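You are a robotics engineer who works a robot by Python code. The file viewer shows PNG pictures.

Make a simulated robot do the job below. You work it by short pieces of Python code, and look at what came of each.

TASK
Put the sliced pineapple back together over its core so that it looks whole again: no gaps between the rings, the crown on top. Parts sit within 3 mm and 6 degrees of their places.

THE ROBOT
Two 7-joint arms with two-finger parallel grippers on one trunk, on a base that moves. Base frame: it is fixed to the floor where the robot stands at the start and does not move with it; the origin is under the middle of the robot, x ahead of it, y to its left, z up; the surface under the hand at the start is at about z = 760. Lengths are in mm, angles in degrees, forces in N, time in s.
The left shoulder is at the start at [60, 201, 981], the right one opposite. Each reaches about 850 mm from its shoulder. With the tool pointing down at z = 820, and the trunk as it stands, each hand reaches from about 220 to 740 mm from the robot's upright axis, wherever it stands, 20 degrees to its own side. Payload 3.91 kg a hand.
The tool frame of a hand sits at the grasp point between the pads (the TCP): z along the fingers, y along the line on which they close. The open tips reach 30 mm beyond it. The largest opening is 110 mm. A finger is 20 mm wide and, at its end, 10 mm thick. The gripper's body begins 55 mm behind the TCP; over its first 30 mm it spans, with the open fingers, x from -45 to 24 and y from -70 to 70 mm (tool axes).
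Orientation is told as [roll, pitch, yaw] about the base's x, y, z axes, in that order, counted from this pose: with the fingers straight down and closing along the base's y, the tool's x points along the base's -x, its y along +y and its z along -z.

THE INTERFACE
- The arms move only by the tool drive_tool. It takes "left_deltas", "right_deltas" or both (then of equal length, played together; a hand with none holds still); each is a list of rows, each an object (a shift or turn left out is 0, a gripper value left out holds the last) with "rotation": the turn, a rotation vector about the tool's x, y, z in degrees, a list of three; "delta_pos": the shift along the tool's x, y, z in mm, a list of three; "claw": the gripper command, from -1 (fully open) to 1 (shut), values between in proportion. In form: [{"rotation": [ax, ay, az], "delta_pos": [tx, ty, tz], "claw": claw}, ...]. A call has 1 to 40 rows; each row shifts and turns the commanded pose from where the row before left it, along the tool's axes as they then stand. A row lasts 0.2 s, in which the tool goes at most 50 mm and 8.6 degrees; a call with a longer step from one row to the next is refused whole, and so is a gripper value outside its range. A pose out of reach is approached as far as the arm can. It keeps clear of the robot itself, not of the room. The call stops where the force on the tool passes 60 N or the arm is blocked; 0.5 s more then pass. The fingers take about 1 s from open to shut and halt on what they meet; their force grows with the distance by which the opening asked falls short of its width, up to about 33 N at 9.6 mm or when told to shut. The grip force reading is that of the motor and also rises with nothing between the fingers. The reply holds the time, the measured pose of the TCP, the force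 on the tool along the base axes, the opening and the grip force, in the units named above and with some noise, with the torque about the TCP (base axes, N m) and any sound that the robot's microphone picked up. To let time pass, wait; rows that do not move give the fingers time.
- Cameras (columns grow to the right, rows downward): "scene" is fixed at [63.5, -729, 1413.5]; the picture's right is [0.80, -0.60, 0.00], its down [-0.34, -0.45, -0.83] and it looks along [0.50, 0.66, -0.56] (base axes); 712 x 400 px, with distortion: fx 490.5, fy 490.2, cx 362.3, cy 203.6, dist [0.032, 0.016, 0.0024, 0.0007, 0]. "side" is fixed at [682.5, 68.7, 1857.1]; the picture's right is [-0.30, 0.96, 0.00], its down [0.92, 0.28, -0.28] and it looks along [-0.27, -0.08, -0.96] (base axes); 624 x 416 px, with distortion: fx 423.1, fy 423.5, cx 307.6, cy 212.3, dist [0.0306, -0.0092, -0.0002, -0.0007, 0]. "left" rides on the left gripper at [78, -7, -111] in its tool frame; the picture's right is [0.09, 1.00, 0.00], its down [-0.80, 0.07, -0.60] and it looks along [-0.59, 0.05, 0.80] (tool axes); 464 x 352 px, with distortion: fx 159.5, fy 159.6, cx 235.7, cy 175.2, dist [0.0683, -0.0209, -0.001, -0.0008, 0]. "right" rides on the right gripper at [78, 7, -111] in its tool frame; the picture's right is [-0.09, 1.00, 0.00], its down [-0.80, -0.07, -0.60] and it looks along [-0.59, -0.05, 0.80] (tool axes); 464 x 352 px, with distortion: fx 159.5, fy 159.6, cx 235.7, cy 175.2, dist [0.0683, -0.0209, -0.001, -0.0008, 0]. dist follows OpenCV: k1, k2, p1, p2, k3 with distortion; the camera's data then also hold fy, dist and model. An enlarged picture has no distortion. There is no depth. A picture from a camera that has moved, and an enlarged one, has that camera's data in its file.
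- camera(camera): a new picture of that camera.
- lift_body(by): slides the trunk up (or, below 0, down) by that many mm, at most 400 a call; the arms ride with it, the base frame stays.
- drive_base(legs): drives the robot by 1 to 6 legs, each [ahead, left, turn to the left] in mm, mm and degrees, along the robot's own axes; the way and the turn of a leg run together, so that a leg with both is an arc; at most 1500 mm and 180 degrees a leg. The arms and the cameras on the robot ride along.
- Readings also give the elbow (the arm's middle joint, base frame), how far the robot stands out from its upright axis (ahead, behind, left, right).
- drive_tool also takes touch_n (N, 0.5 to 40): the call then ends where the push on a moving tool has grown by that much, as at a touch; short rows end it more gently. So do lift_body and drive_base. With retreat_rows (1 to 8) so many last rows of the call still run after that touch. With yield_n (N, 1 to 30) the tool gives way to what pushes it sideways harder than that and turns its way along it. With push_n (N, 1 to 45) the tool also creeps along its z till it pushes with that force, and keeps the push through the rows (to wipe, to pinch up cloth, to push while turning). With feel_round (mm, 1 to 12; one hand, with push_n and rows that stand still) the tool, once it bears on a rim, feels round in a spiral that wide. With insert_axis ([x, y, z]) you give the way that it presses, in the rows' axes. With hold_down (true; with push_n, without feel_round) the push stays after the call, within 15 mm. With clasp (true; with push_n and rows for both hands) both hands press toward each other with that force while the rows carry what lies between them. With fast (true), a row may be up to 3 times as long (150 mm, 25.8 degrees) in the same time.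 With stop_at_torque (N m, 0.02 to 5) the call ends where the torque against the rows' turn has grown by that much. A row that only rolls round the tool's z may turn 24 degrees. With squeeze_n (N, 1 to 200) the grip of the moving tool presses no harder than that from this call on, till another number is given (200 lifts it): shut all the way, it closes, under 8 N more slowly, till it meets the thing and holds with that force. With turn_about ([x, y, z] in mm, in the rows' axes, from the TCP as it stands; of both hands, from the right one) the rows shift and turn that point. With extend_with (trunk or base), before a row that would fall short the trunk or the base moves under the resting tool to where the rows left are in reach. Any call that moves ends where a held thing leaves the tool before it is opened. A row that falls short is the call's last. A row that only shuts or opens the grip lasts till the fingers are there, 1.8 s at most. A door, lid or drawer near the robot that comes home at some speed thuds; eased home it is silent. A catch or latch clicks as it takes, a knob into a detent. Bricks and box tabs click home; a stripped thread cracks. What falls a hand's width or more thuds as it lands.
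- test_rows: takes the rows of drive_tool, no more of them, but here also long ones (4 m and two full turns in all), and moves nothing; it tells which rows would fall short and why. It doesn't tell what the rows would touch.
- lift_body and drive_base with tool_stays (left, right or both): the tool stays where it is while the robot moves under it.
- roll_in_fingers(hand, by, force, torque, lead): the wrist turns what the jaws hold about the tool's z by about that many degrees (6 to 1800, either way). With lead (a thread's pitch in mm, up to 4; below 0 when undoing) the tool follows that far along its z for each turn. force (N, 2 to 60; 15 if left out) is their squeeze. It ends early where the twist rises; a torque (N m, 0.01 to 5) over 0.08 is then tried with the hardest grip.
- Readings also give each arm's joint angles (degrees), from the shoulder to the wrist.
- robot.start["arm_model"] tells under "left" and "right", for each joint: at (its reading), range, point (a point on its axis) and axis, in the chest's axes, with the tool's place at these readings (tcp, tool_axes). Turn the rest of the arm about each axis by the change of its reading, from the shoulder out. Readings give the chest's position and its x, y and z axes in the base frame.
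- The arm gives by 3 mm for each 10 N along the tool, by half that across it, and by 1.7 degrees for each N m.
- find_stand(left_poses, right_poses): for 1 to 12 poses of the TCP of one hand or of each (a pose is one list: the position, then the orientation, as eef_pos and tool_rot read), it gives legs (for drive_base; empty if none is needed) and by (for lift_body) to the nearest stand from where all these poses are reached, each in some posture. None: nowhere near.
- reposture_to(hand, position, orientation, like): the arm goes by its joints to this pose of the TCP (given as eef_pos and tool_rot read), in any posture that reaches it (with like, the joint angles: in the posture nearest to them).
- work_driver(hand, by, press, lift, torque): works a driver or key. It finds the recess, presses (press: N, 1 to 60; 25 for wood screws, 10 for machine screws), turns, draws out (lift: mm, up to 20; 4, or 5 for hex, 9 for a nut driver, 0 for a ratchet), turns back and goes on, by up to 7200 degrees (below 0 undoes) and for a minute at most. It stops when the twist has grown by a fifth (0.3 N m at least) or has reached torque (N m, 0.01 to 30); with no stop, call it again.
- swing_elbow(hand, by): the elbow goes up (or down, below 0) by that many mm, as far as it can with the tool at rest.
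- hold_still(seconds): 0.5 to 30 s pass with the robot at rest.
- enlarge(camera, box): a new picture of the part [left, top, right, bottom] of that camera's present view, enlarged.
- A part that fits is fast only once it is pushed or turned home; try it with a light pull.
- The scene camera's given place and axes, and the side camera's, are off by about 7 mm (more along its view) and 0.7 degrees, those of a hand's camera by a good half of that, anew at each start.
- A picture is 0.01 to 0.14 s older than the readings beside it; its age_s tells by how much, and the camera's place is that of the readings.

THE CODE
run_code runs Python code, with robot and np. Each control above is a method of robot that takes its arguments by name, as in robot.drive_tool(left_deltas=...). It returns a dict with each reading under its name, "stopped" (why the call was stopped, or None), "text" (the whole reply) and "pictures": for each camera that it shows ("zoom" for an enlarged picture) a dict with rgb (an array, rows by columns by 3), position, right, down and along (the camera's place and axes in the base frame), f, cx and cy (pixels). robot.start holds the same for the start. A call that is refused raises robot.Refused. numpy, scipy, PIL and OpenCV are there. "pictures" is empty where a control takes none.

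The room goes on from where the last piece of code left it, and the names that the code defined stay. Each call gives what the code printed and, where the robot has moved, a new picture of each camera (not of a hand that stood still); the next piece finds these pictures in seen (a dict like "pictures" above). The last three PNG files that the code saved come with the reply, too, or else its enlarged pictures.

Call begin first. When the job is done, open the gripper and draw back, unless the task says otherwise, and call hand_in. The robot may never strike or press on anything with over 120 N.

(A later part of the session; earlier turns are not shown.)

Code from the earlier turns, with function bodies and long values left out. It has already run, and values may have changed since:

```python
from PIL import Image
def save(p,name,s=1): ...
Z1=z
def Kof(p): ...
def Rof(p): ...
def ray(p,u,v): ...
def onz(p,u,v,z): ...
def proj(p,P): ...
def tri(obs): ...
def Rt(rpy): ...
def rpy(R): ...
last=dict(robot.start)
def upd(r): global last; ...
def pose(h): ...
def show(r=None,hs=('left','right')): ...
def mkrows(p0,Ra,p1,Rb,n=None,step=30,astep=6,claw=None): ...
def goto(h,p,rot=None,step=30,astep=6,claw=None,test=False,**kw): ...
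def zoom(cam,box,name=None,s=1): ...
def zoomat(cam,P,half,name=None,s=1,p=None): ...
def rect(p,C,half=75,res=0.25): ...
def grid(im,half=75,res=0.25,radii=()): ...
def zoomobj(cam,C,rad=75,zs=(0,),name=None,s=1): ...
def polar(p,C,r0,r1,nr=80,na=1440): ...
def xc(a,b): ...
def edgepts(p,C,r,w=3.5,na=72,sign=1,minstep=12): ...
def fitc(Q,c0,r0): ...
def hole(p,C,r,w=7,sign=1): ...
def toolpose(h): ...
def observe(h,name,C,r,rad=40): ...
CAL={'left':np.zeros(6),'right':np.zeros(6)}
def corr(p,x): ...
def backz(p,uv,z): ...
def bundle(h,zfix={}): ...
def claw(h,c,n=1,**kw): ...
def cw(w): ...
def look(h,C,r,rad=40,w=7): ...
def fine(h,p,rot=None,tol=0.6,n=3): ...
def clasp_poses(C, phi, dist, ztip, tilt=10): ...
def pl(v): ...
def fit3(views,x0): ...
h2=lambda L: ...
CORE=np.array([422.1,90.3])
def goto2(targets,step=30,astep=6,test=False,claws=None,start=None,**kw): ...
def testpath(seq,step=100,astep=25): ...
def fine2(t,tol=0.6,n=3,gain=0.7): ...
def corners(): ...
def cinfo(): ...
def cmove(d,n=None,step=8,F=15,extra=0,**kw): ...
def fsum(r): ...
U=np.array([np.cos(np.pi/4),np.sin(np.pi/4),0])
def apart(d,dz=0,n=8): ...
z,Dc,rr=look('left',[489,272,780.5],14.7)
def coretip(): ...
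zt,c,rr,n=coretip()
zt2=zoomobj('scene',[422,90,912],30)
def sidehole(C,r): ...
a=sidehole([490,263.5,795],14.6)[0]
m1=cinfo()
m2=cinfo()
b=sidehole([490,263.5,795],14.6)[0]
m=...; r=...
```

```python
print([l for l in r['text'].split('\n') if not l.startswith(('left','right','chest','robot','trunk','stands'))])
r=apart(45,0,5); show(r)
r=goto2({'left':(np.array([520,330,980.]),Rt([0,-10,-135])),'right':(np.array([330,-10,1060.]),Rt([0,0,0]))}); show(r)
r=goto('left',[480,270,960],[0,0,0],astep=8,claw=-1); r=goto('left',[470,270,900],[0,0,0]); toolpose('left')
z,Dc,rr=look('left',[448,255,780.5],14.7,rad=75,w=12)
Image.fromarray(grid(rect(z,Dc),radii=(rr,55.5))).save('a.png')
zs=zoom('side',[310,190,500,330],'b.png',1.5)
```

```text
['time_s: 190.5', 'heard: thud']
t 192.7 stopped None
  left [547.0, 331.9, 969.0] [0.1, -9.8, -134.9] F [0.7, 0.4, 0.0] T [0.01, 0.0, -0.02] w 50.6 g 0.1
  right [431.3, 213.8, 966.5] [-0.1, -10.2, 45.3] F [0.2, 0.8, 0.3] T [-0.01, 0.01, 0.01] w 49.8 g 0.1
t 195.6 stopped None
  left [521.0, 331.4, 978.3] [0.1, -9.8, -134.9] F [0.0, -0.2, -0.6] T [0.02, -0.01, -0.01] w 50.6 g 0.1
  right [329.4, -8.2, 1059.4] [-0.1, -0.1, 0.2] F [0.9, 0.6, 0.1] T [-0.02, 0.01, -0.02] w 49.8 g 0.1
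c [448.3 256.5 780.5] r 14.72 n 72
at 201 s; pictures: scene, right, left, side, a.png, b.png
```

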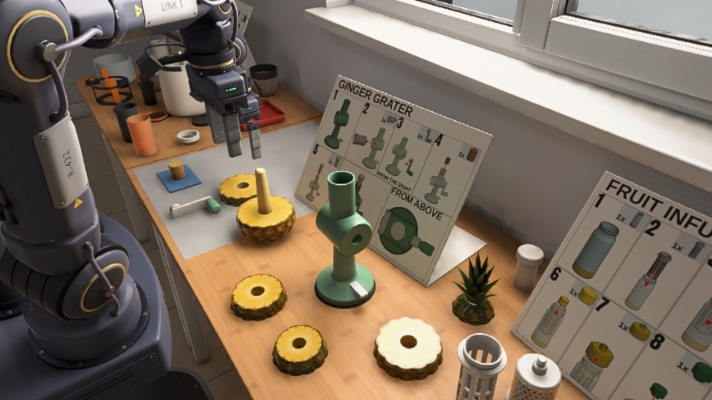

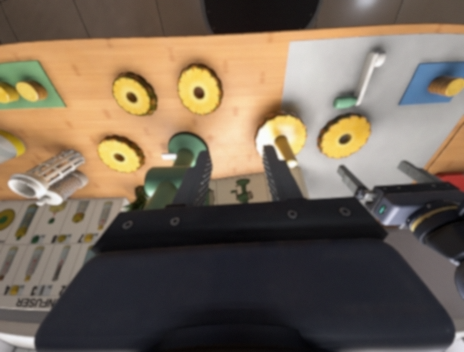

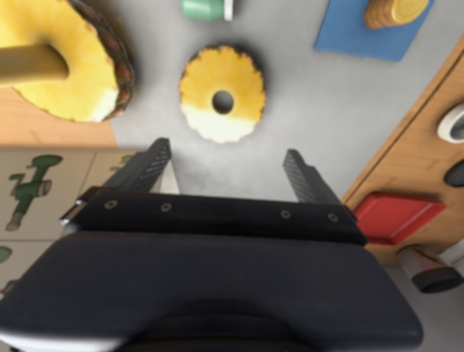

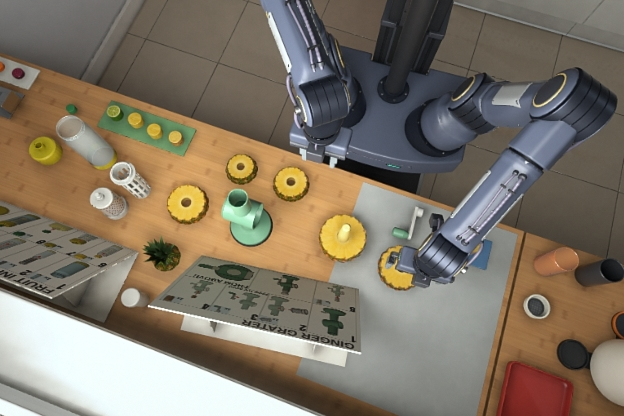

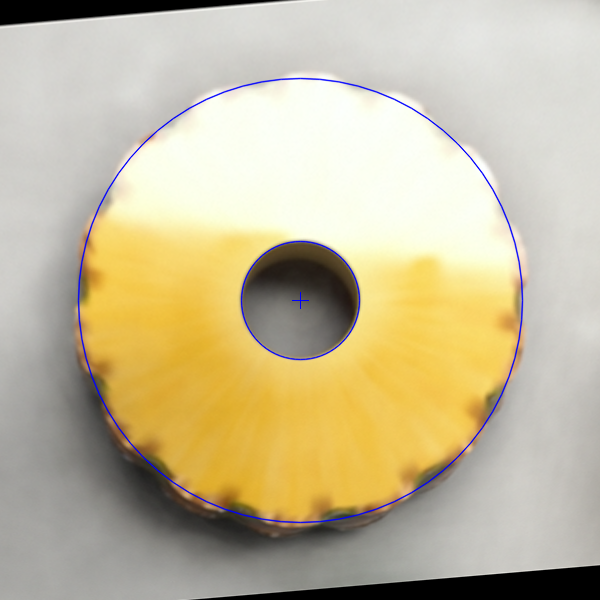

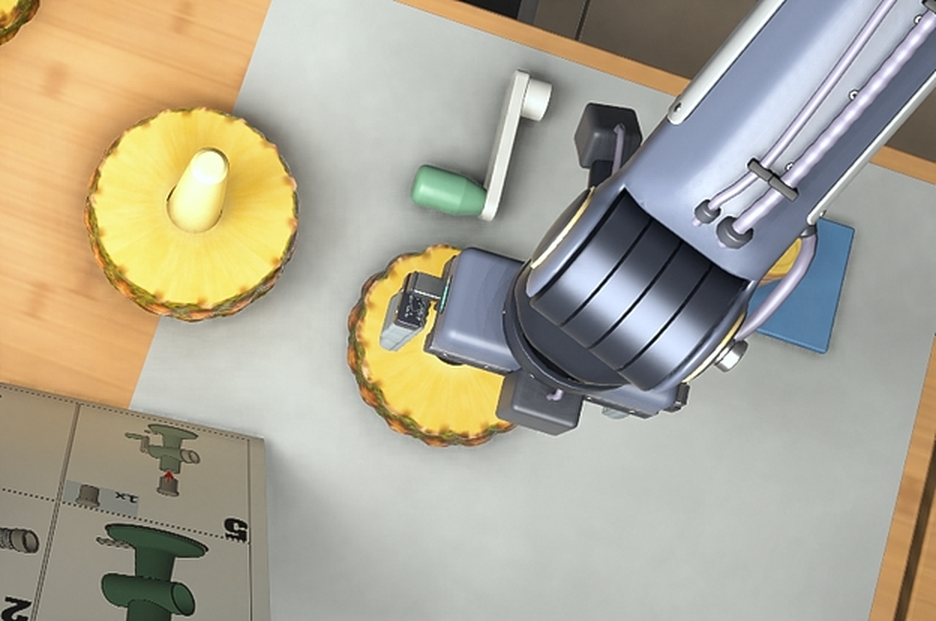

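```python
r=goto('left',[500,380,920],[0,0,0])
Bc=np.array([312,-86,780.5]); ims=[]
r=goto('right',[320,-80,950],[0,0,0],claw=-1); toolpose('right')
z,c,rr=observe('right','B',Bc,12.4); ims.append(grid(rect(z,c,25,0.125),25,0.125,(rr,)))
for rot,p in [([0,0,0],[312,-86,875]),([0,0,45],[312,-86,875]),([0,0,90],[312,-86,875]),([0,0,90],[305,-40,900]),([0,0,0],[345,-70,900]),([0,0,-45],[312,-86,875]),([0,0,-90],[312,-86,875]),([0,0,-90],[305,-125,900]),([0,-25,0],[290,-86,900]),([-20,0,0],[305,-50,900]),([20,0,0],[300,-110,900])]:
    r=goto('right',p,rot,astep=8)
    if r['stopped']: show(r); break
    toolpose('right')
    z,c,rr=observe('right','B',Bc,12.4); ims.append(grid(rect(z,c,25,0.125),25,0.125,(rr,)))
while len(ims)<12: ims.append(ims[0]*0)
Image.fromarray(np.vstack([np.hstack(ims[i:i+4]) for i in (0,4,8)])).save('a.png')
out=bundle('right')
```

```text
B c [311.8 -85.9 780.5] r 12.61 n 72 pose [319.4, -80.6, 950.6] [-0.1, 0.2, -0.3]
B c [312.1 -86.5 780.5] r 12.80 n 72 pose [309.1, -86.1, 874.3] [0.2, 0.1, -0.2]
B c [310.  -84.6 780.5] r 12.67 n 72 pose [314.6, -85.3, 874.3] [-0.1, -0.1, 45.1]
B c [308.7 -84.8 780.5] r 12.67 n 72 pose [313.9, -86.7, 877.6] [-0.4, 0.2, 90.2]
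B c [307.9 -86.5 780.5] r 12.62 n 70 pose [303.5, -39.0, 899.3] [0.2, -0.2, 90.3]
B c [310.1 -86.3 780.5] r 12.59 n 72 pose [345.7, -71.1, 900.1] [-0.1, 0.1, -0.4]
B c [309.5 -87.  780.5] r 12.71 n 72 pose [312.4, -85.7, 874.0] [0.1, -0.1, -45.2]
B c [310.  -89.3 780.5] r 12.67 n 72 pose [311.6, -85.6, 876.8] [-0.1, 0.4, -90.0]
B c [310.9 -89.  780.5] r 12.64 n 69 pose [305.4, -126.5, 899.9] [-0.1, -0.4, -90.0]
B c [312.  -86.6 780.5] r 12.78 n 72 pose [289.1, -84.8, 899.1] [0.0, -25.2, 0.3]
B c [310.7 -85.8 780.5] r 12.60 n 72 pose [304.9, -48.9, 900.0] [-19.9, 0.2, 0.1]
B c [311.  -86.4 780.5] r 12.62 n 72 pose [302.4, -110.1, 899.6] [19.9, 0.0, -0.2]
B [0.57, -0.01, -0.01]
B [0.89, -0.16, 0.11]
B [0.04, 0.61, -0.01]
B [0.28, 0.33, -0.02]
B [-0.12, -0.65, -0.01]
B [-0.42, -0.2, -0.04]
B [-1.5, 1.01, 0.02]
B [0.13, -0.24, -0.02]
B [0.48, -0.5, -0.0]
B [0.61, -0.55, 0.07]
B [-0.6, 0.6, -0.04]
B [-0.36, -0.25, -0.05]
cal [-0.02, -0.28, 2.13, -0.45, 0.07, 0.57] sd [1.06, 1.02, 1.19, 0.26, 0.28, 0.24]
B [309.23, -87.07, 781.38, 12.46] [0.15, 0.15, 0.63, 0.07]
at 227 s; pictures: scene, right, left, side, a.png
```

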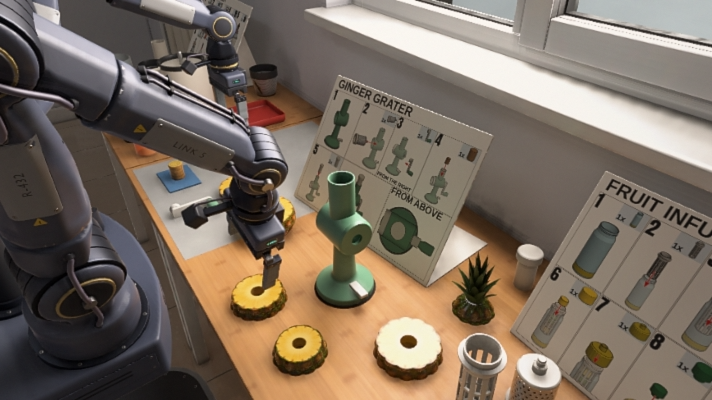

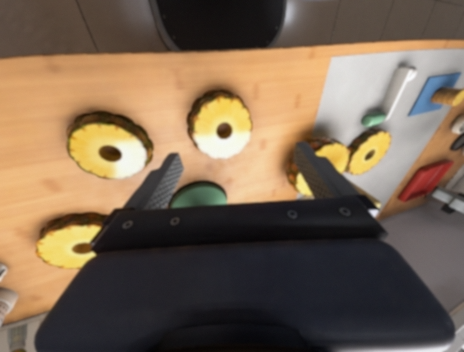

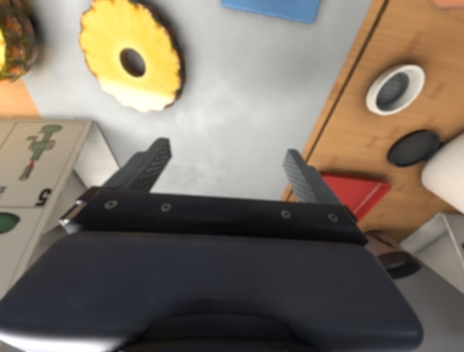

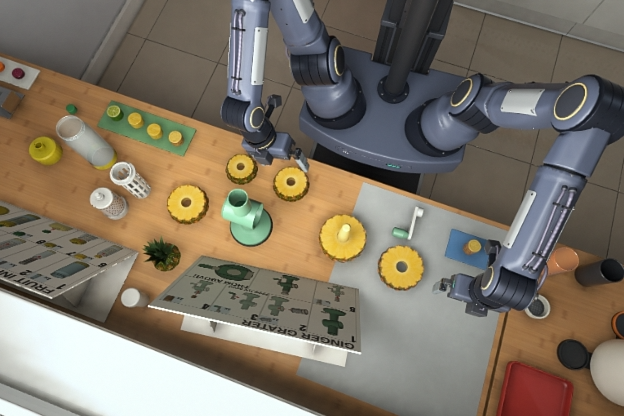

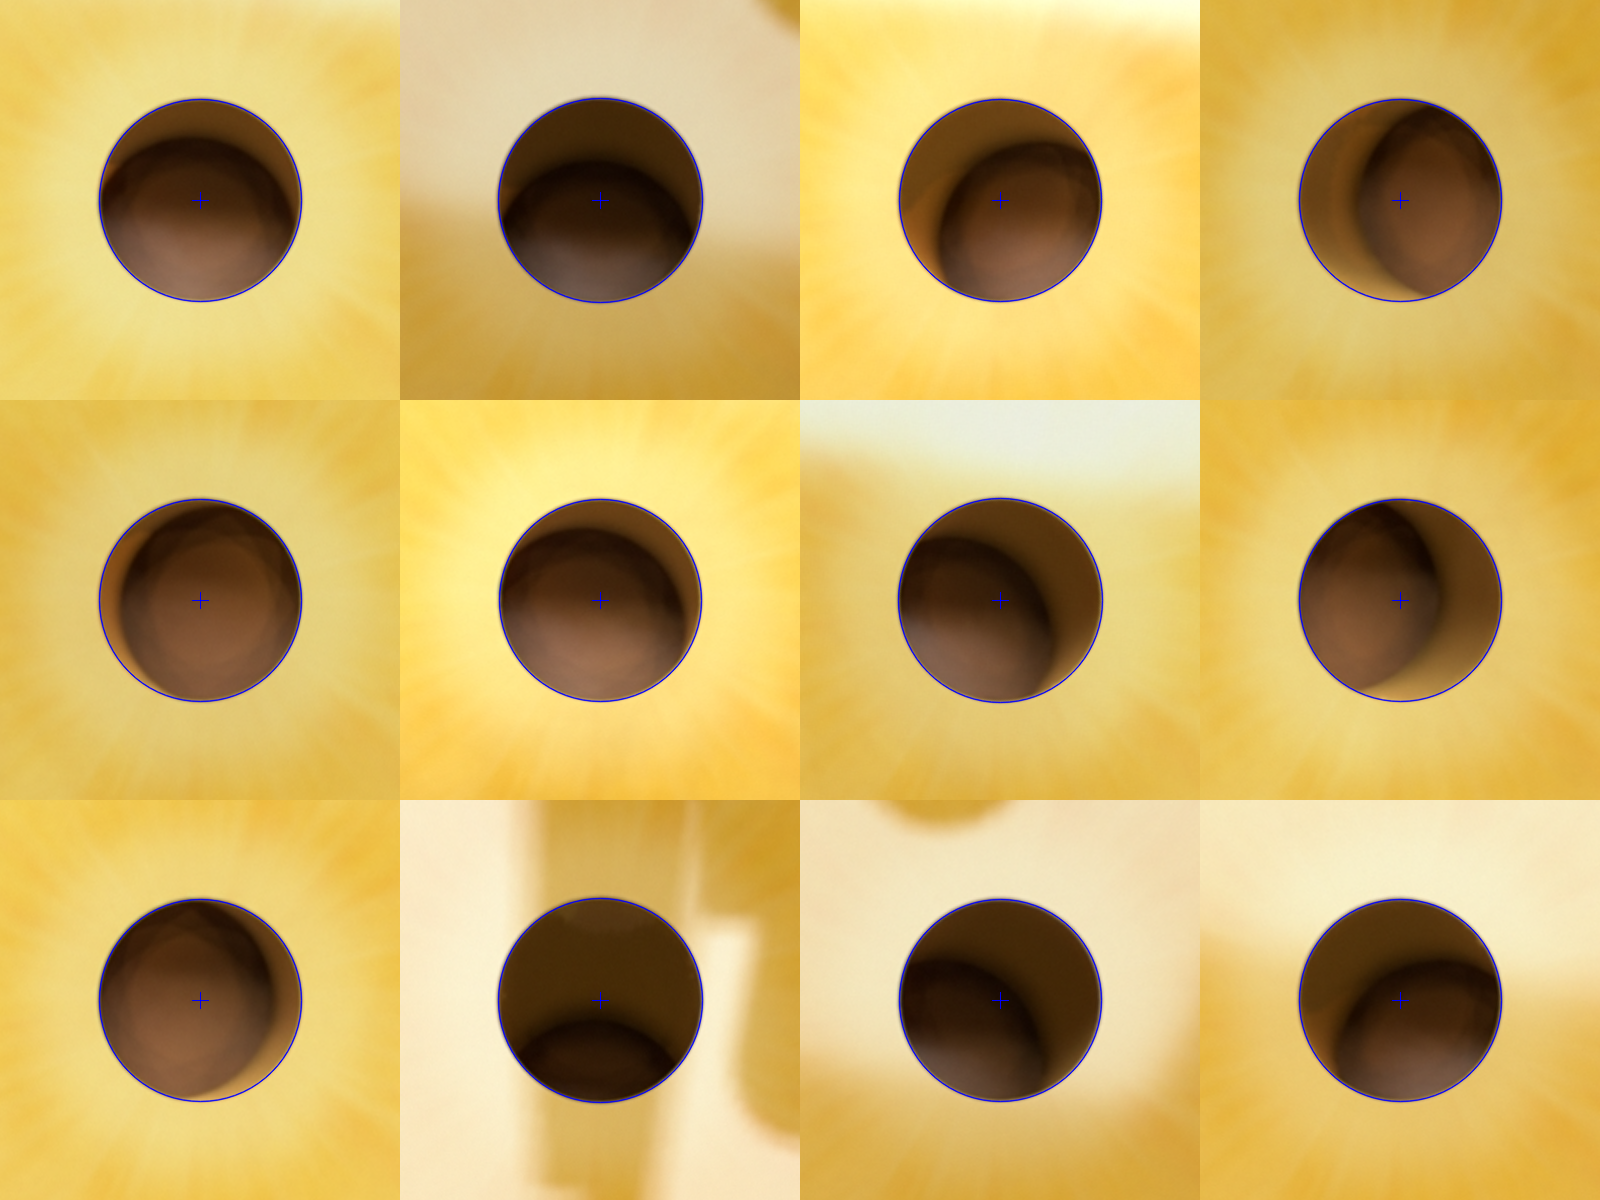

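```python
Bc=np.array([309.2,-87.1,781.4])
r=goto('right',[Bc[0],Bc[1],880],[0,0,0])
G=Dc+[0,34.6,0]
r=goto('left',[G[0],G[1],880],[0,0,0],claw=cw(60))
r=goto('left',[G[0],G[1],830],[0,0,0]); fine('left',[G[0],G[1],830],[0,0,0]); show(None,['left'])
z,Dc2,rr=look('left',Dc,14.7,rad=75)
if np.linalg.norm(Dc2-Dc)<2.5:
    G=(Dc+Dc2)/2+[0,34.6,0]; G[2]=795
    r=goto('left',G,[0,0,0],step=4,touch_n=4); show(r,['left'])
    if not r['stopped']:
        r=claw('left',1,squeeze_n=22); r=upd(robot.hold_still(seconds=0.6)); show(r,['left'])
        r=goto('left',G+[0,0,20],[0,0,0],step=5); r=upd(robot.hold_still(seconds=0.6)); show(r,['left'])
        if 35<r['left_gripper_width']<52:
            r=goto('left',[540,465,812],[0,0,0],step=15); show(r,['left'])
r=goto('right',[Bc[0],Bc[1],830],[0,0,0]); fine('right',[Bc[0],Bc[1],830],[0,0,0]); show(None,['right'])
z,Bc2,rr=look('right',Bc,12.5,rad=70); save(z,'a.png',2)
```

```text
t 234.3 stopped None
  left [448.1, 292.0, 828.6] [-0.4, 0.2, 0.0] F [-0.7, -0.5, -0.8] T [0.0, -0.01, 0.02] w 60.4 g 0.0
c [447.  257.1 780.5] r 14.61 n 59
t 236.5 stopped None
  left [447.1, 288.9, 796.7] [0.0, -0.1, -0.1] F [-0.8, -0.5, 0.0] T [-0.01, -0.04, 0.0] w 60.4 g 0.1
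t 238.6 stopped None
  left [446.5, 289.3, 795.9] [0.2, -0.1, 0.3] F [0.7, -0.3, 0.9] T [0.12, 0.01, -0.01] w 42.7 g 18.9
t 240.4 stopped None
  left [448.5, 291.8, 815.3] [-0.2, 0.0, -0.3] F [-0.2, 0.3, -1.5] T [0.09, 0.02, 0.03] w 42.6 g 18.7
t 243.6 stopped None
  left [538.2, 464.9, 811.9] [0.0, 0.1, 0.2] F [-0.3, -0.2, -2.1] T [0.07, 0.01, 0.02] w 42.6 g 18.6
t 247.3 stopped None
  right [309.2, -86.5, 829.7] [0.1, 0.0, 0.0] F [-0.9, -1.2, -0.4] T [0.0, -0.02, 0.01] w 109.9 g 0.1
c [308.9 -86.1 781.4] r 12.38 n 72
at 247 s; pictures: scene, right, left, side, a.png
```

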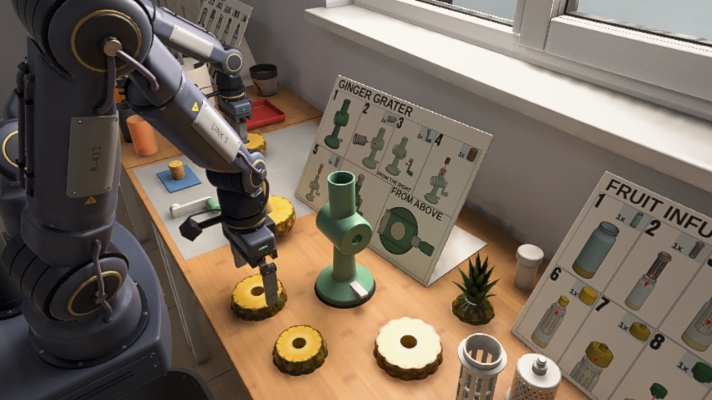

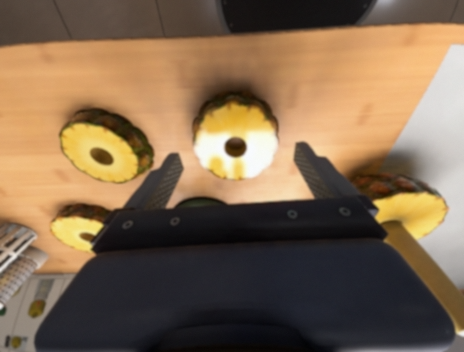

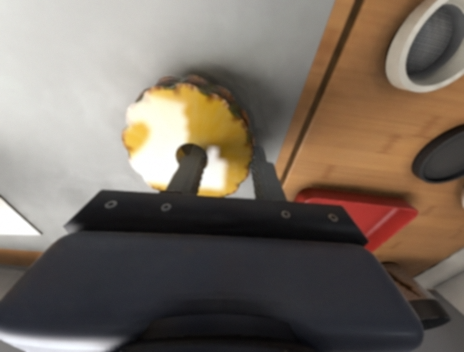

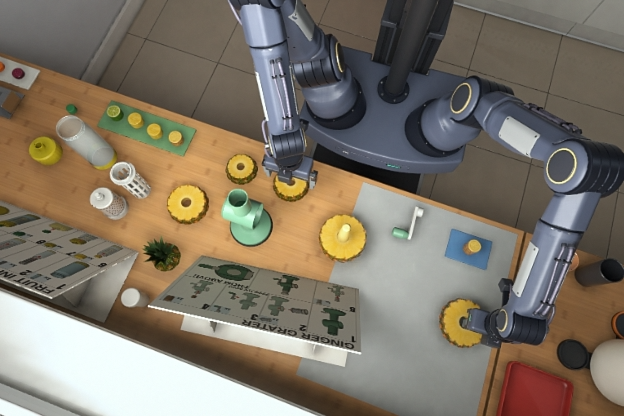

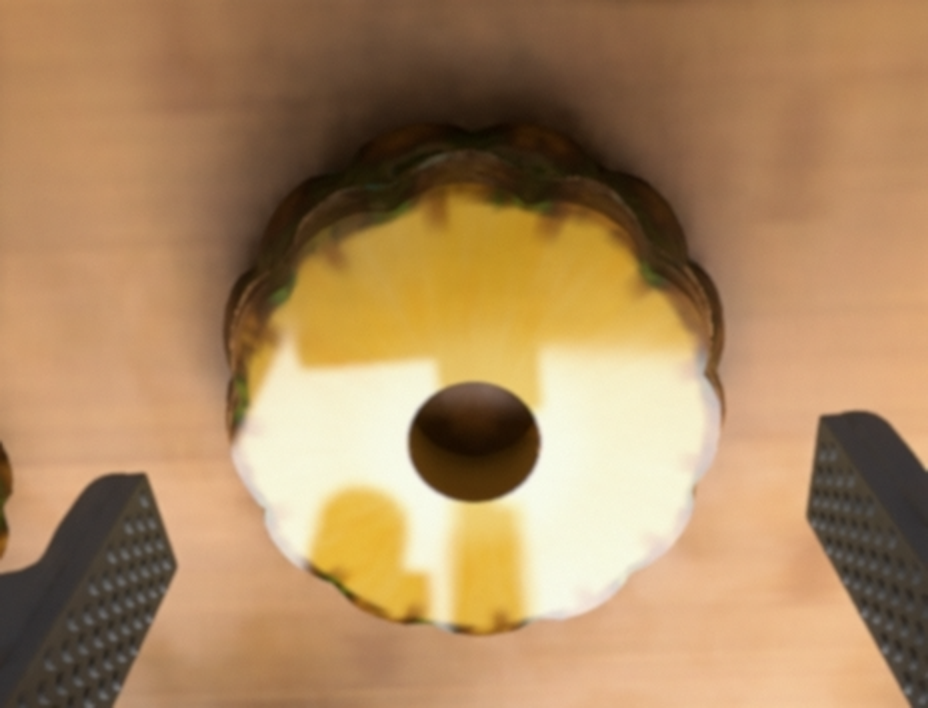

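```python
r=goto('right',[309.1,-86.7,797],[0,0,0],step=4,touch_n=4); show(r,['right'])
fine('right',[309.1,-86.7,792.8],[0,0,0]); show(None,['right'])
r=claw('right',1,squeeze_n=20); r=upd(robot.hold_still(seconds=0.6)); show(r,['right'])
def inhand(h,zt,r,rad=35,guess=(0,0)):
    # hole centre in the tool frame, taking the ring's top face at tool z = zt
    p,R=pose(h); C=p+R@np.array([guess[0],guess[1],zt])
    z=corr(zoomobj(h,C,rad),CAL[h]); c,rr,Q=hole(z,C,r)
    t=R.T@(c-p); print('in hand',np.round(t,1),'r %.2f'%rr,'n',len(Q)); return z,t,rr
zt=pose('right')[0][2]-781.4
z,t,rr=inhand('right',zt,12.5)
r=goto('right',[309.1,-86.7,810],[0,0,0],step=4); r=upd(robot.hold_still(seconds=1.5)); show(r,['right'])
z,t,rr=inhand('right',zt,12.5,70); save(z,'a.png',2)
```

```text
t 249.5 stopped None
  right [309.7, -87.2, 797.1] [-0.4, 0.0, 0.0] F [0.0, 0.2, -0.4] T [0.01, 0.01, -0.01] w 109.9 g 0.0
t 252.7 stopped None
  right [309.6, -87.0, 792.1] [0.3, 0.2, 0.1] F [0.0, -0.3, -0.4] T [0.0, 0.0, 0.03] w 109.9 g 0.0
t 255.2 stopped None
  right [308.4, -86.6, 793.9] [0.2, 0.0, -0.1] F [1.1, -1.0, 2.0] T [0.18, -0.01, -0.04] w 91.6 g 18.4
in hand [-1.6  1.7 12.5] r 12.01 n 68
t 258.1 stopped None
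  right [309.1, -86.6, 809.6] [-0.1, 0.0, 0.0] F [0.2, -0.5, -1.0] T [-0.03, 0.04, -0.04] w 91.7 g 18.6
in hand [-1.2  2.  12.5] r 11.97 n 60
at 258 s; pictures: scene, right, side, a.png
```

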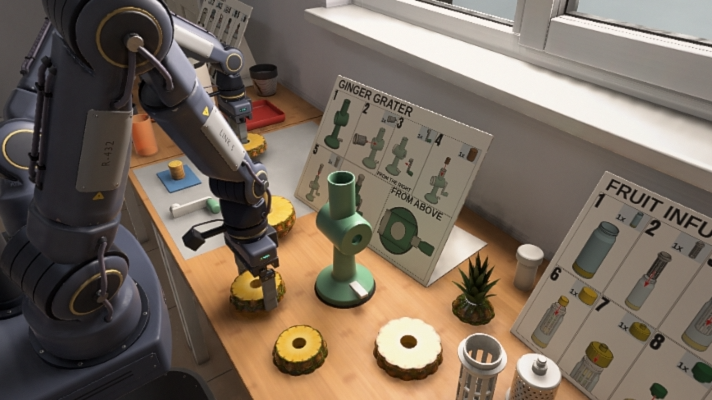

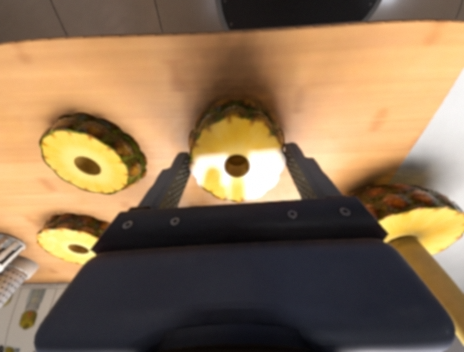

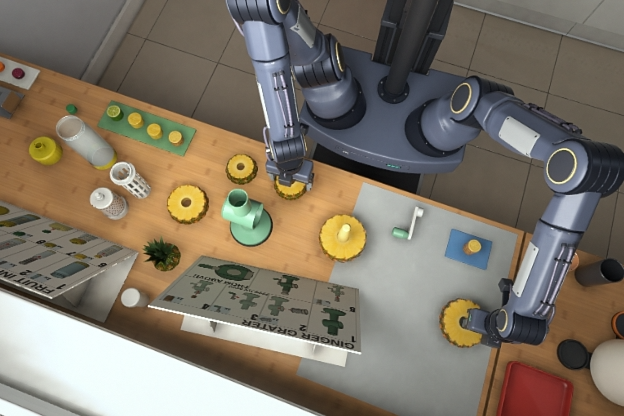

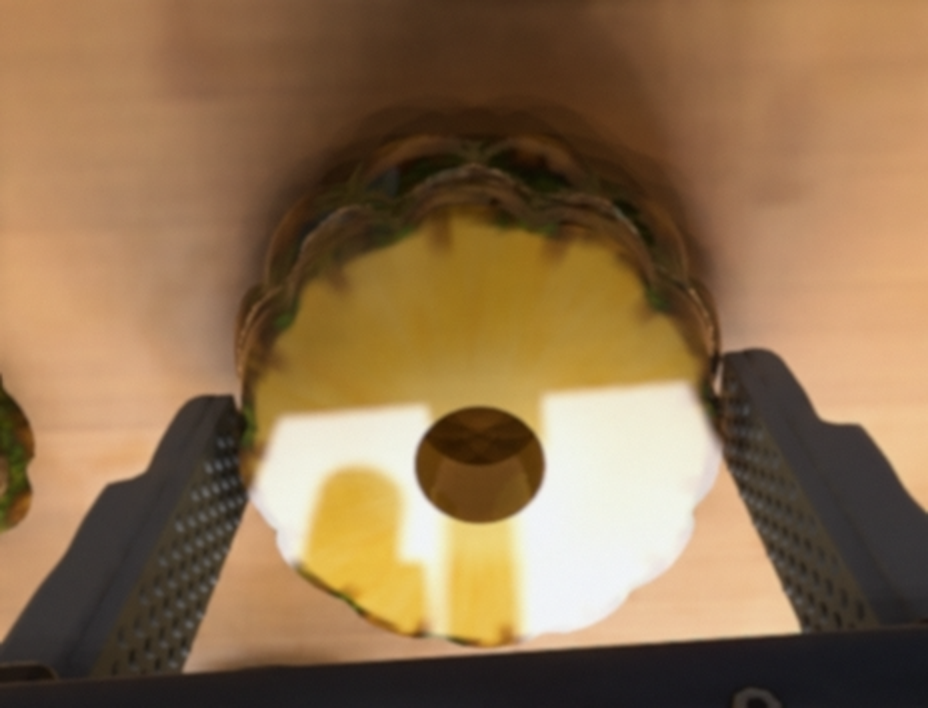

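```python
ST=np.array([490,275.])
r=goto('right',[300,-80,845],[0,0,0],step=10); show(r,['right'])
t=goto('right',[297,215,845],[0,0,0],test=True)
if 'every row' in t['text']:
    r=goto('right',[297,215,845],[0,0,0],step=15); show(r,['right'])
    t=goto('right',[ST[0],ST[1],830],[0,0,0],test=True)
    if 'every row' in t['text']:
        r=goto('right',[400,265,845],[0,0,0],step=15)
        r=goto('right',[ST[0],ST[1],830],[0,0,0],step=15); show(r,['right'])
        z,t,rr=inhand('right',zt,12.5,70)
        r=goto('right',[ST[0],ST[1],803],[0,0,0],step=6); show(r,['right'])
        r=goto('right',[ST[0],ST[1],788],[0,0,0],step=1.5,touch_n=3); show(r,['right'])
        r=upd(robot.hold_still(seconds=0.6)); show(r,['right'])
```

```text
t 259.4 stopped None
  right [299.9, -79.5, 845.9] [-0.1, 0.0, 0.0] F [-0.2, -0.1, -1.1] T [0.03, -0.02, -0.01] w 91.7 g 18.4
every row is in reach
t 264.4 stopped None
  right [300.2, 213.7, 843.5] [-0.1, 0.0, 0.0] F [0.0, 0.4, -1.3] T [-0.03, 0.01, -0.03] w 91.6 g 18.5
every row is in reach
t 268.3 stopped None
  right [492.3, 276.8, 828.8] [0.5, 0.3, 0.1] F [0.0, -0.1, -2.2] T [0.01, 0.01, -0.02] w 91.6 g 18.8
in hand [-1.9  0.8 12.5] r 12.10 n 64
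t 269.7 stopped None
  right [491.3, 275.1, 803.9] [0.2, 0.1, 0.0] F [0.8, 0.2, -1.1] T [-0.03, 0.01, 0.03] w 91.6 g 18.6
t 272.2 stopped stopped in row 10 (right hand): the force on the tool changed by as much as was asked; the commanded pose now lies on the row's line, as far along as the tool got
  right [486.8, 272.8, 794.3] [-0.1, -0.4, 0.1] F [0.3, 0.3, -0.8] T [0.02, -0.02, -0.03] w 91.6 g 18.2
t 272.8 stopped None
  right [486.9, 272.9, 794.3] [0.0, -0.3, 0.0] F [0.5, -0.2, 0.1] T [0.02, 0.04, 0.04] w 91.6 g 18.5
at 273 s; pictures: scene, right, side, 447_zoom.png
```

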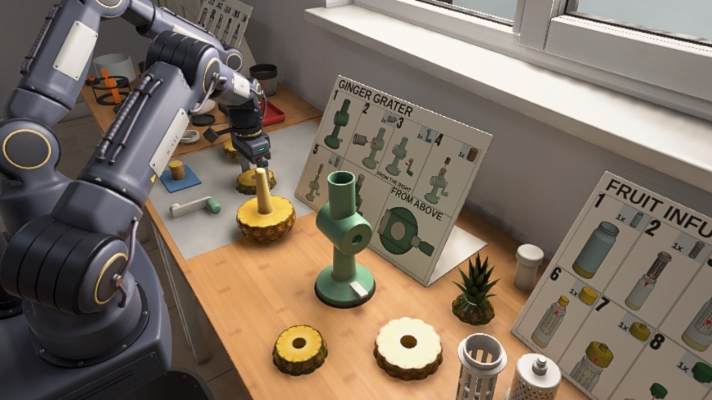

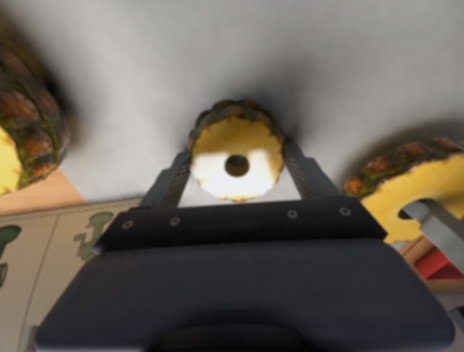

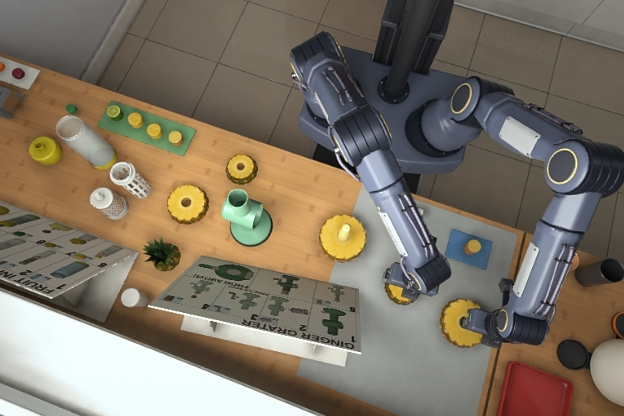

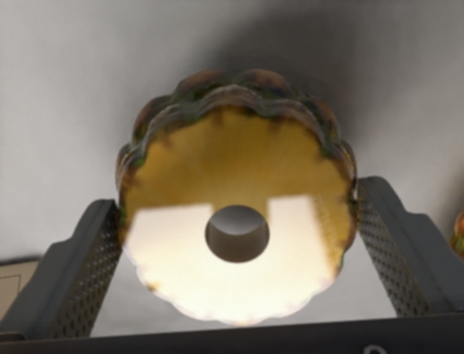

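```python
r=claw('right',-1); r=upd(robot.hold_still(seconds=0.5)); show(r,['right'])
r=goto('right',[487,273,880],[0,0,0],step=10); toolpose('right')
z,Bc,rr=look('right',[488,274,781.4],12.5)
r=goto('right',[440,250,990],[0,0,0]); r=goto('right',[330,-10,1060],[0,0,0],claw=cw(50))
T=np.array([Bc[0]-1,Bc[1]+32.7,840])
r=goto('left',[540,465,840],[0,0,0],step=10)
r=goto('left',T,[0,0,0],step=15); r=goto('left',[T[0],T[1],826],[0,0,0],step=5); fine('left',[T[0],T[1],826],[0,0,0]); show(None,['left'])
r=goto('left',[T[0],T[1],812],[0,0,0],step=1.5,touch_n=3); show(r,['left'])
r=upd(robot.hold_still(seconds=0.6)); show(r,['left'])
zoomobj('scene',[Bc[0],Bc[1],780],90,zs=(-20,50),name='a.png',s=1.5)
```

```text
t 274.1 stopped None
  right [487.2, 273.0, 794.3] [-0.1, -0.2, 0.0] F [0.4, -0.1, 0.4] T [-0.01, -0.02, 0.03] w 109.7 g 0.1
c [487.7 274.9 781.4] r 12.26 n 72
t 289.3 stopped None
  left [486.6, 306.8, 826.5] [-0.1, 0.1, 0.0] F [0.3, -0.4, -2.0] T [0.09, 0.02, 0.02] w 42.4 g 17.3
t 291.2 stopped stopped in row 7 (left hand): the force on the tool changed by as much as was asked; the commanded pose now lies on the row's line, as far along as the tool got
  left [488.0, 307.9, 818.6] [-0.1, 0.1, 0.0] F [0.4, 0.0, -1.1] T [0.08, -0.03, -0.02] w 42.4 g 17.3
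t 291.9 stopped None
  left [488.0, 307.9, 818.6] [-0.1, 0.1, 0.0] F [0.4, -0.8, -0.9] T [0.04, -0.01, -0.02] w 42.4 g 17.8
at 292 s; pictures: scene, right, left, side, a.png
```

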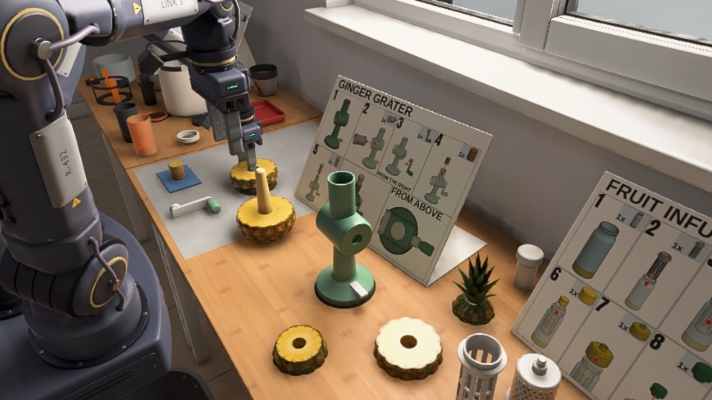

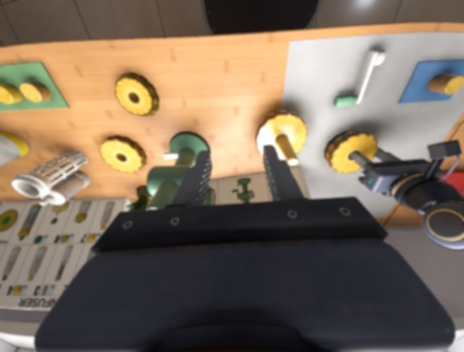

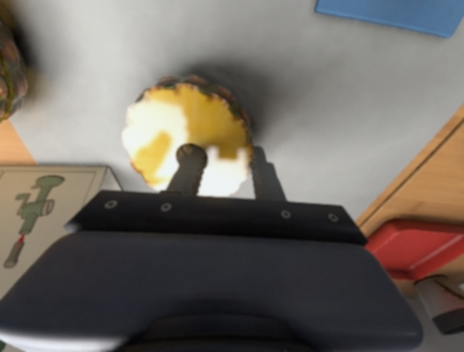

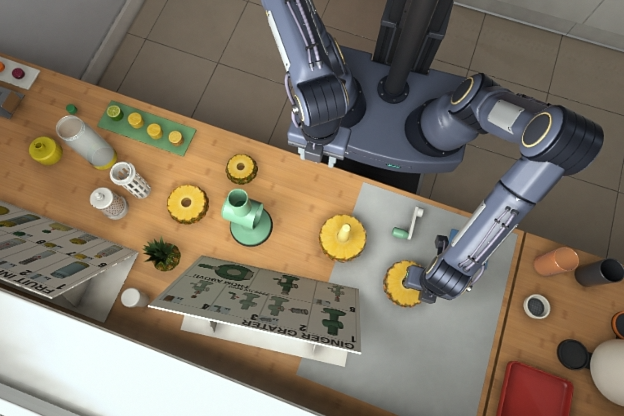

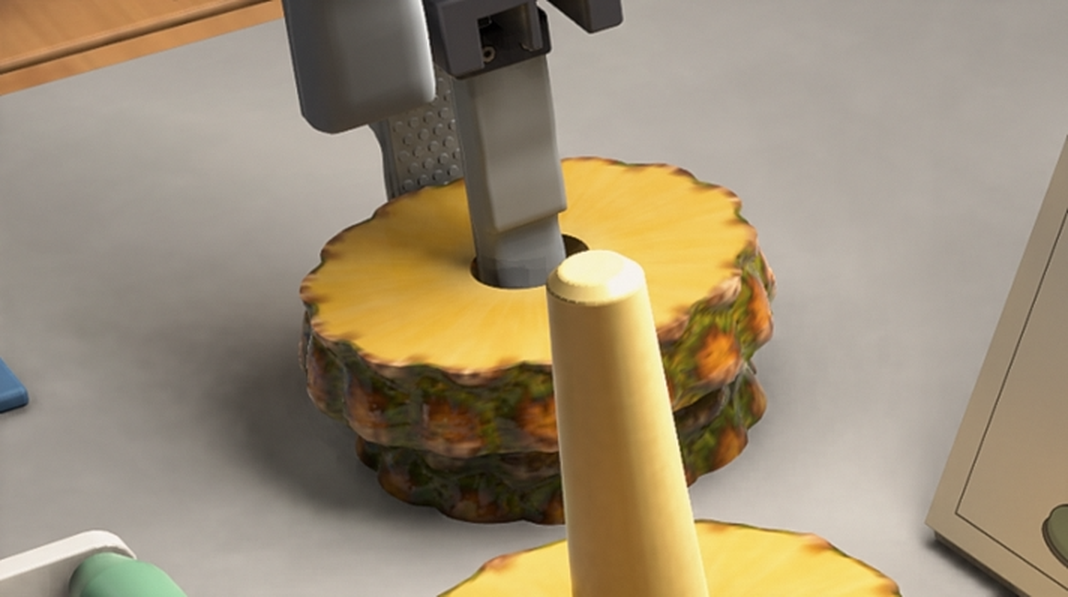

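```python
r=goto('left',pose('left')[0]+[0,0,-1.0],[0,0,0])
r=claw('left',cw(58)); r=upd(robot.hold_still(seconds=0.5)); show(r,['left'])
r=goto('left',[488.3,307.9,855],[0,0,0],step=6); show(r,['left'])
r=goto('left',[500,280,920],[0,0,0]); toolpose('left')
z,Dc,rr=look('left',[489,275,803],14.7)
TILT=9
RC={'right':Rt([0,-TILT,45]),'left':Rt([0,-TILT,-135])}
r=goto('left',*clasp_poses(Dc,45,80,900,TILT)['left'],astep=8,claw=cw(50))
r=goto('right',*clasp_poses(Dc,45,80,950,TILT)['right'],claw=cw(50))
r=goto2(clasp_poses(Dc,45,68,900,TILT),step=20)
r=goto2(clasp_poses(Dc,45,68,820,TILT),step=15); show(r)
r=goto2(clasp_poses(Dc,45,65,775,TILT),step=5,touch_n=5); show(r)
fine2(clasp_poses(Dc,45,57,771.0,TILT)); show(); cinfo()
zoomobj('scene',[Dc[0],Dc[1],780],90,zs=(-20,50),name='a.png',s=1.5)
```

```text
t 293.4 stopped None
  left [487.2, 307.8, 816.2] [-0.1, 0.2, 0.0] F [-0.1, -0.2, 0.3] T [-0.01, 0.02, 0.0] w 58.4 g 0.0
t 295.3 stopped None
  left [486.9, 307.7, 855.7] [0.0, -0.5, -0.1] F [-0.1, -0.1, -0.2] T [0.0, 0.04, -0.06] w 58.4 g 0.1
c [486.8 273.9 803. ] r 14.65 n 72
t 305.9 stopped None
  left [544.6, 333.6, 846.5] [0.3, -8.8, -135.3] F [-0.8, -0.2, -0.1] T [0.02, -0.01, -0.03] w 49.7 g 0.1
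  right [428.4, 214.9, 848.7] [-0.3, -9.2, 45.2] F [0.6, 0.6, -0.6] T [-0.01, 0.01, -0.01] w 50.3 g 0.1
t 308.3 stopped None
  left [542.5, 328.5, 804.1] [-0.1, -8.9, -134.8] F [0.4, 0.6, 0.1] T [-0.01, -0.01, -0.01] w 49.7 g 0.0
  right [431.9, 217.0, 802.2] [0.2, -9.1, 45.1] F [-0.2, 0.2, -0.5] T [0.04, 0.0, -0.03] w 50.3 g 0.0
t 312.2 stopped None
  left [537.7, 325.0, 799.2] [-0.2, -9.1, -134.8] F [-0.3, 0.3, 0.5] T [0.01, -0.01, -0.03] w 49.7 g 0.1
  right [435.8, 224.2, 799.4] [0.3, -9.0, 45.0] F [-0.2, -0.5, 0.4] T [-0.01, -0.02, 0.0] w 50.3 g 0.0
mid [486.7 274.7 771.2] half gap 57.1 dz -0.2 phi 44.6
at 312 s; pictures: scene, right, left, side, a.png
```

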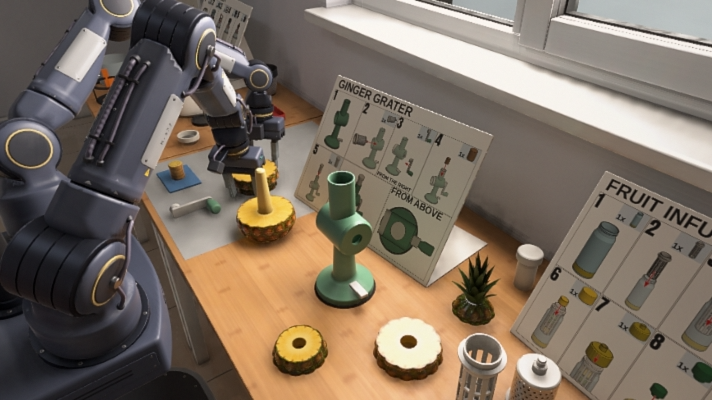

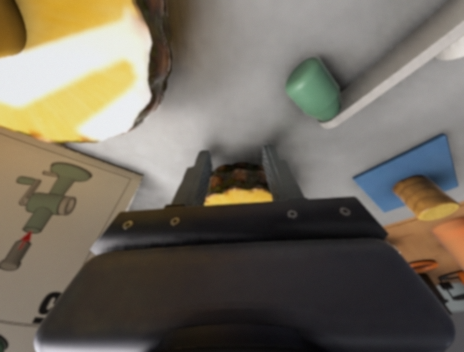

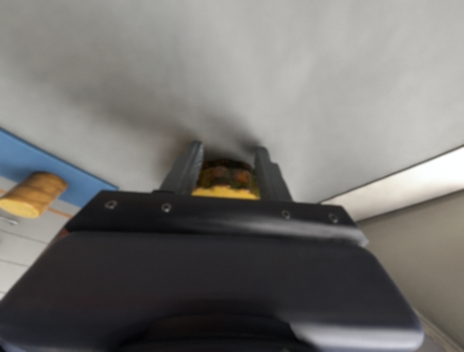

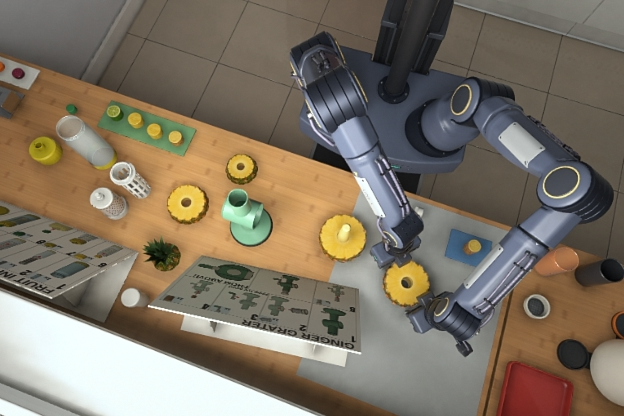

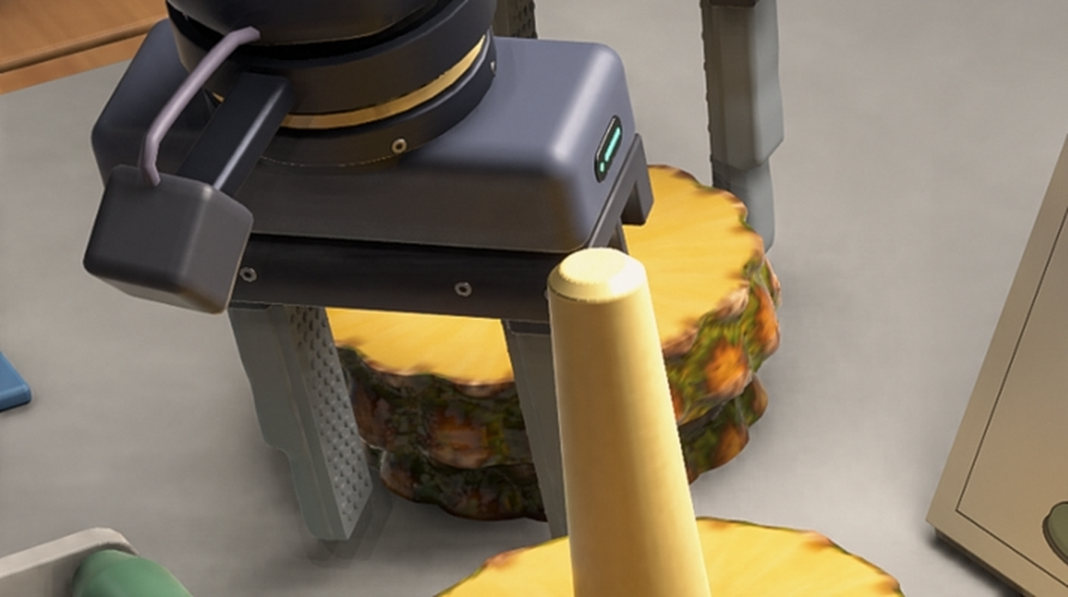

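```python
def lever():
    out=[]
    for h in ('left','right'):
        F=np.array(last[h+'_wrist_force']);T=np.array(last[h+'_wrist_torque']); t=np.array([U[1],-U[0],0])
        out.append(round(float(1000*(T@t)/(F@U)),1))
    return out
def gap():
    c=corners(); return np.linalg.norm(c['left']-c['right'])/2
r=cmove([0,0,0],n=8); show(r); m0=cinfo(); print(lever())
zoomobj('scene',[Dc[0],Dc[1],790],90,zs=(-20,50),name='a.png',s=1.5)
for dz in (15,-8,8,-8,12):
    r=cmove([0,0,dz],step=4,extra=2); cinfo(); print(fsum(r),lever(),r['stopped'])
zoomobj('scene',[Dc[0],Dc[1],809],90,zs=(-20,50),name='b.png',s=1.5)
zoomobj('side',[Dc[0],Dc[1],810],90,name='c.png',s=1.5)
```

```text
t 313.9 stopped None
  left [529.6, 319.5, 800.0] [0.0, -8.1, -134.5] F [8.7, 11.1, -0.1] T [0.23, -0.18, 0.02] w 50.1 g 0.3
  right [443.0, 230.9, 798.6] [0.1, -8.0, 44.9] F [-10.4, -10.1, 3.9] T [-0.24, 0.13, -0.04] w 50.6 g 0.1
mid [486.3 275.1 771. ] half gap 47.8 dz 1.4 phi 45.8
[20.7, 18.0]
mid [487.1 274.9 784.3] half gap 48.6 dz 2.2 phi 45.2
[ 0.8  0.3 -1.7] [18.9, 19.4] None
mid [486.3 275.6 778. ] half gap 47.8 dz 4.3 phi 45.2
[ 0.2 -0.2 -2.7] [19.8, 18.2] None
mid [487.  275.  785.5] half gap 47.4 dz 3.7 phi 44.9
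[ 0.1  0.  -2. ] [19.6, 20.6] None
mid [486.9 275.8 777.4] half gap 48.7 dz 3.9 phi 45.3
[ 0.4 -0.3 -2.1] [19.1, 20.0] None
mid [486.4 275.7 790. ] half gap 48.1 dz 3.7 phi 45.7
[ 0.5  0.2 -2.2] [19.2, 15.2] None
at 320 s; pictures: scene, right, left, side, a.png, b.png, c.png
```

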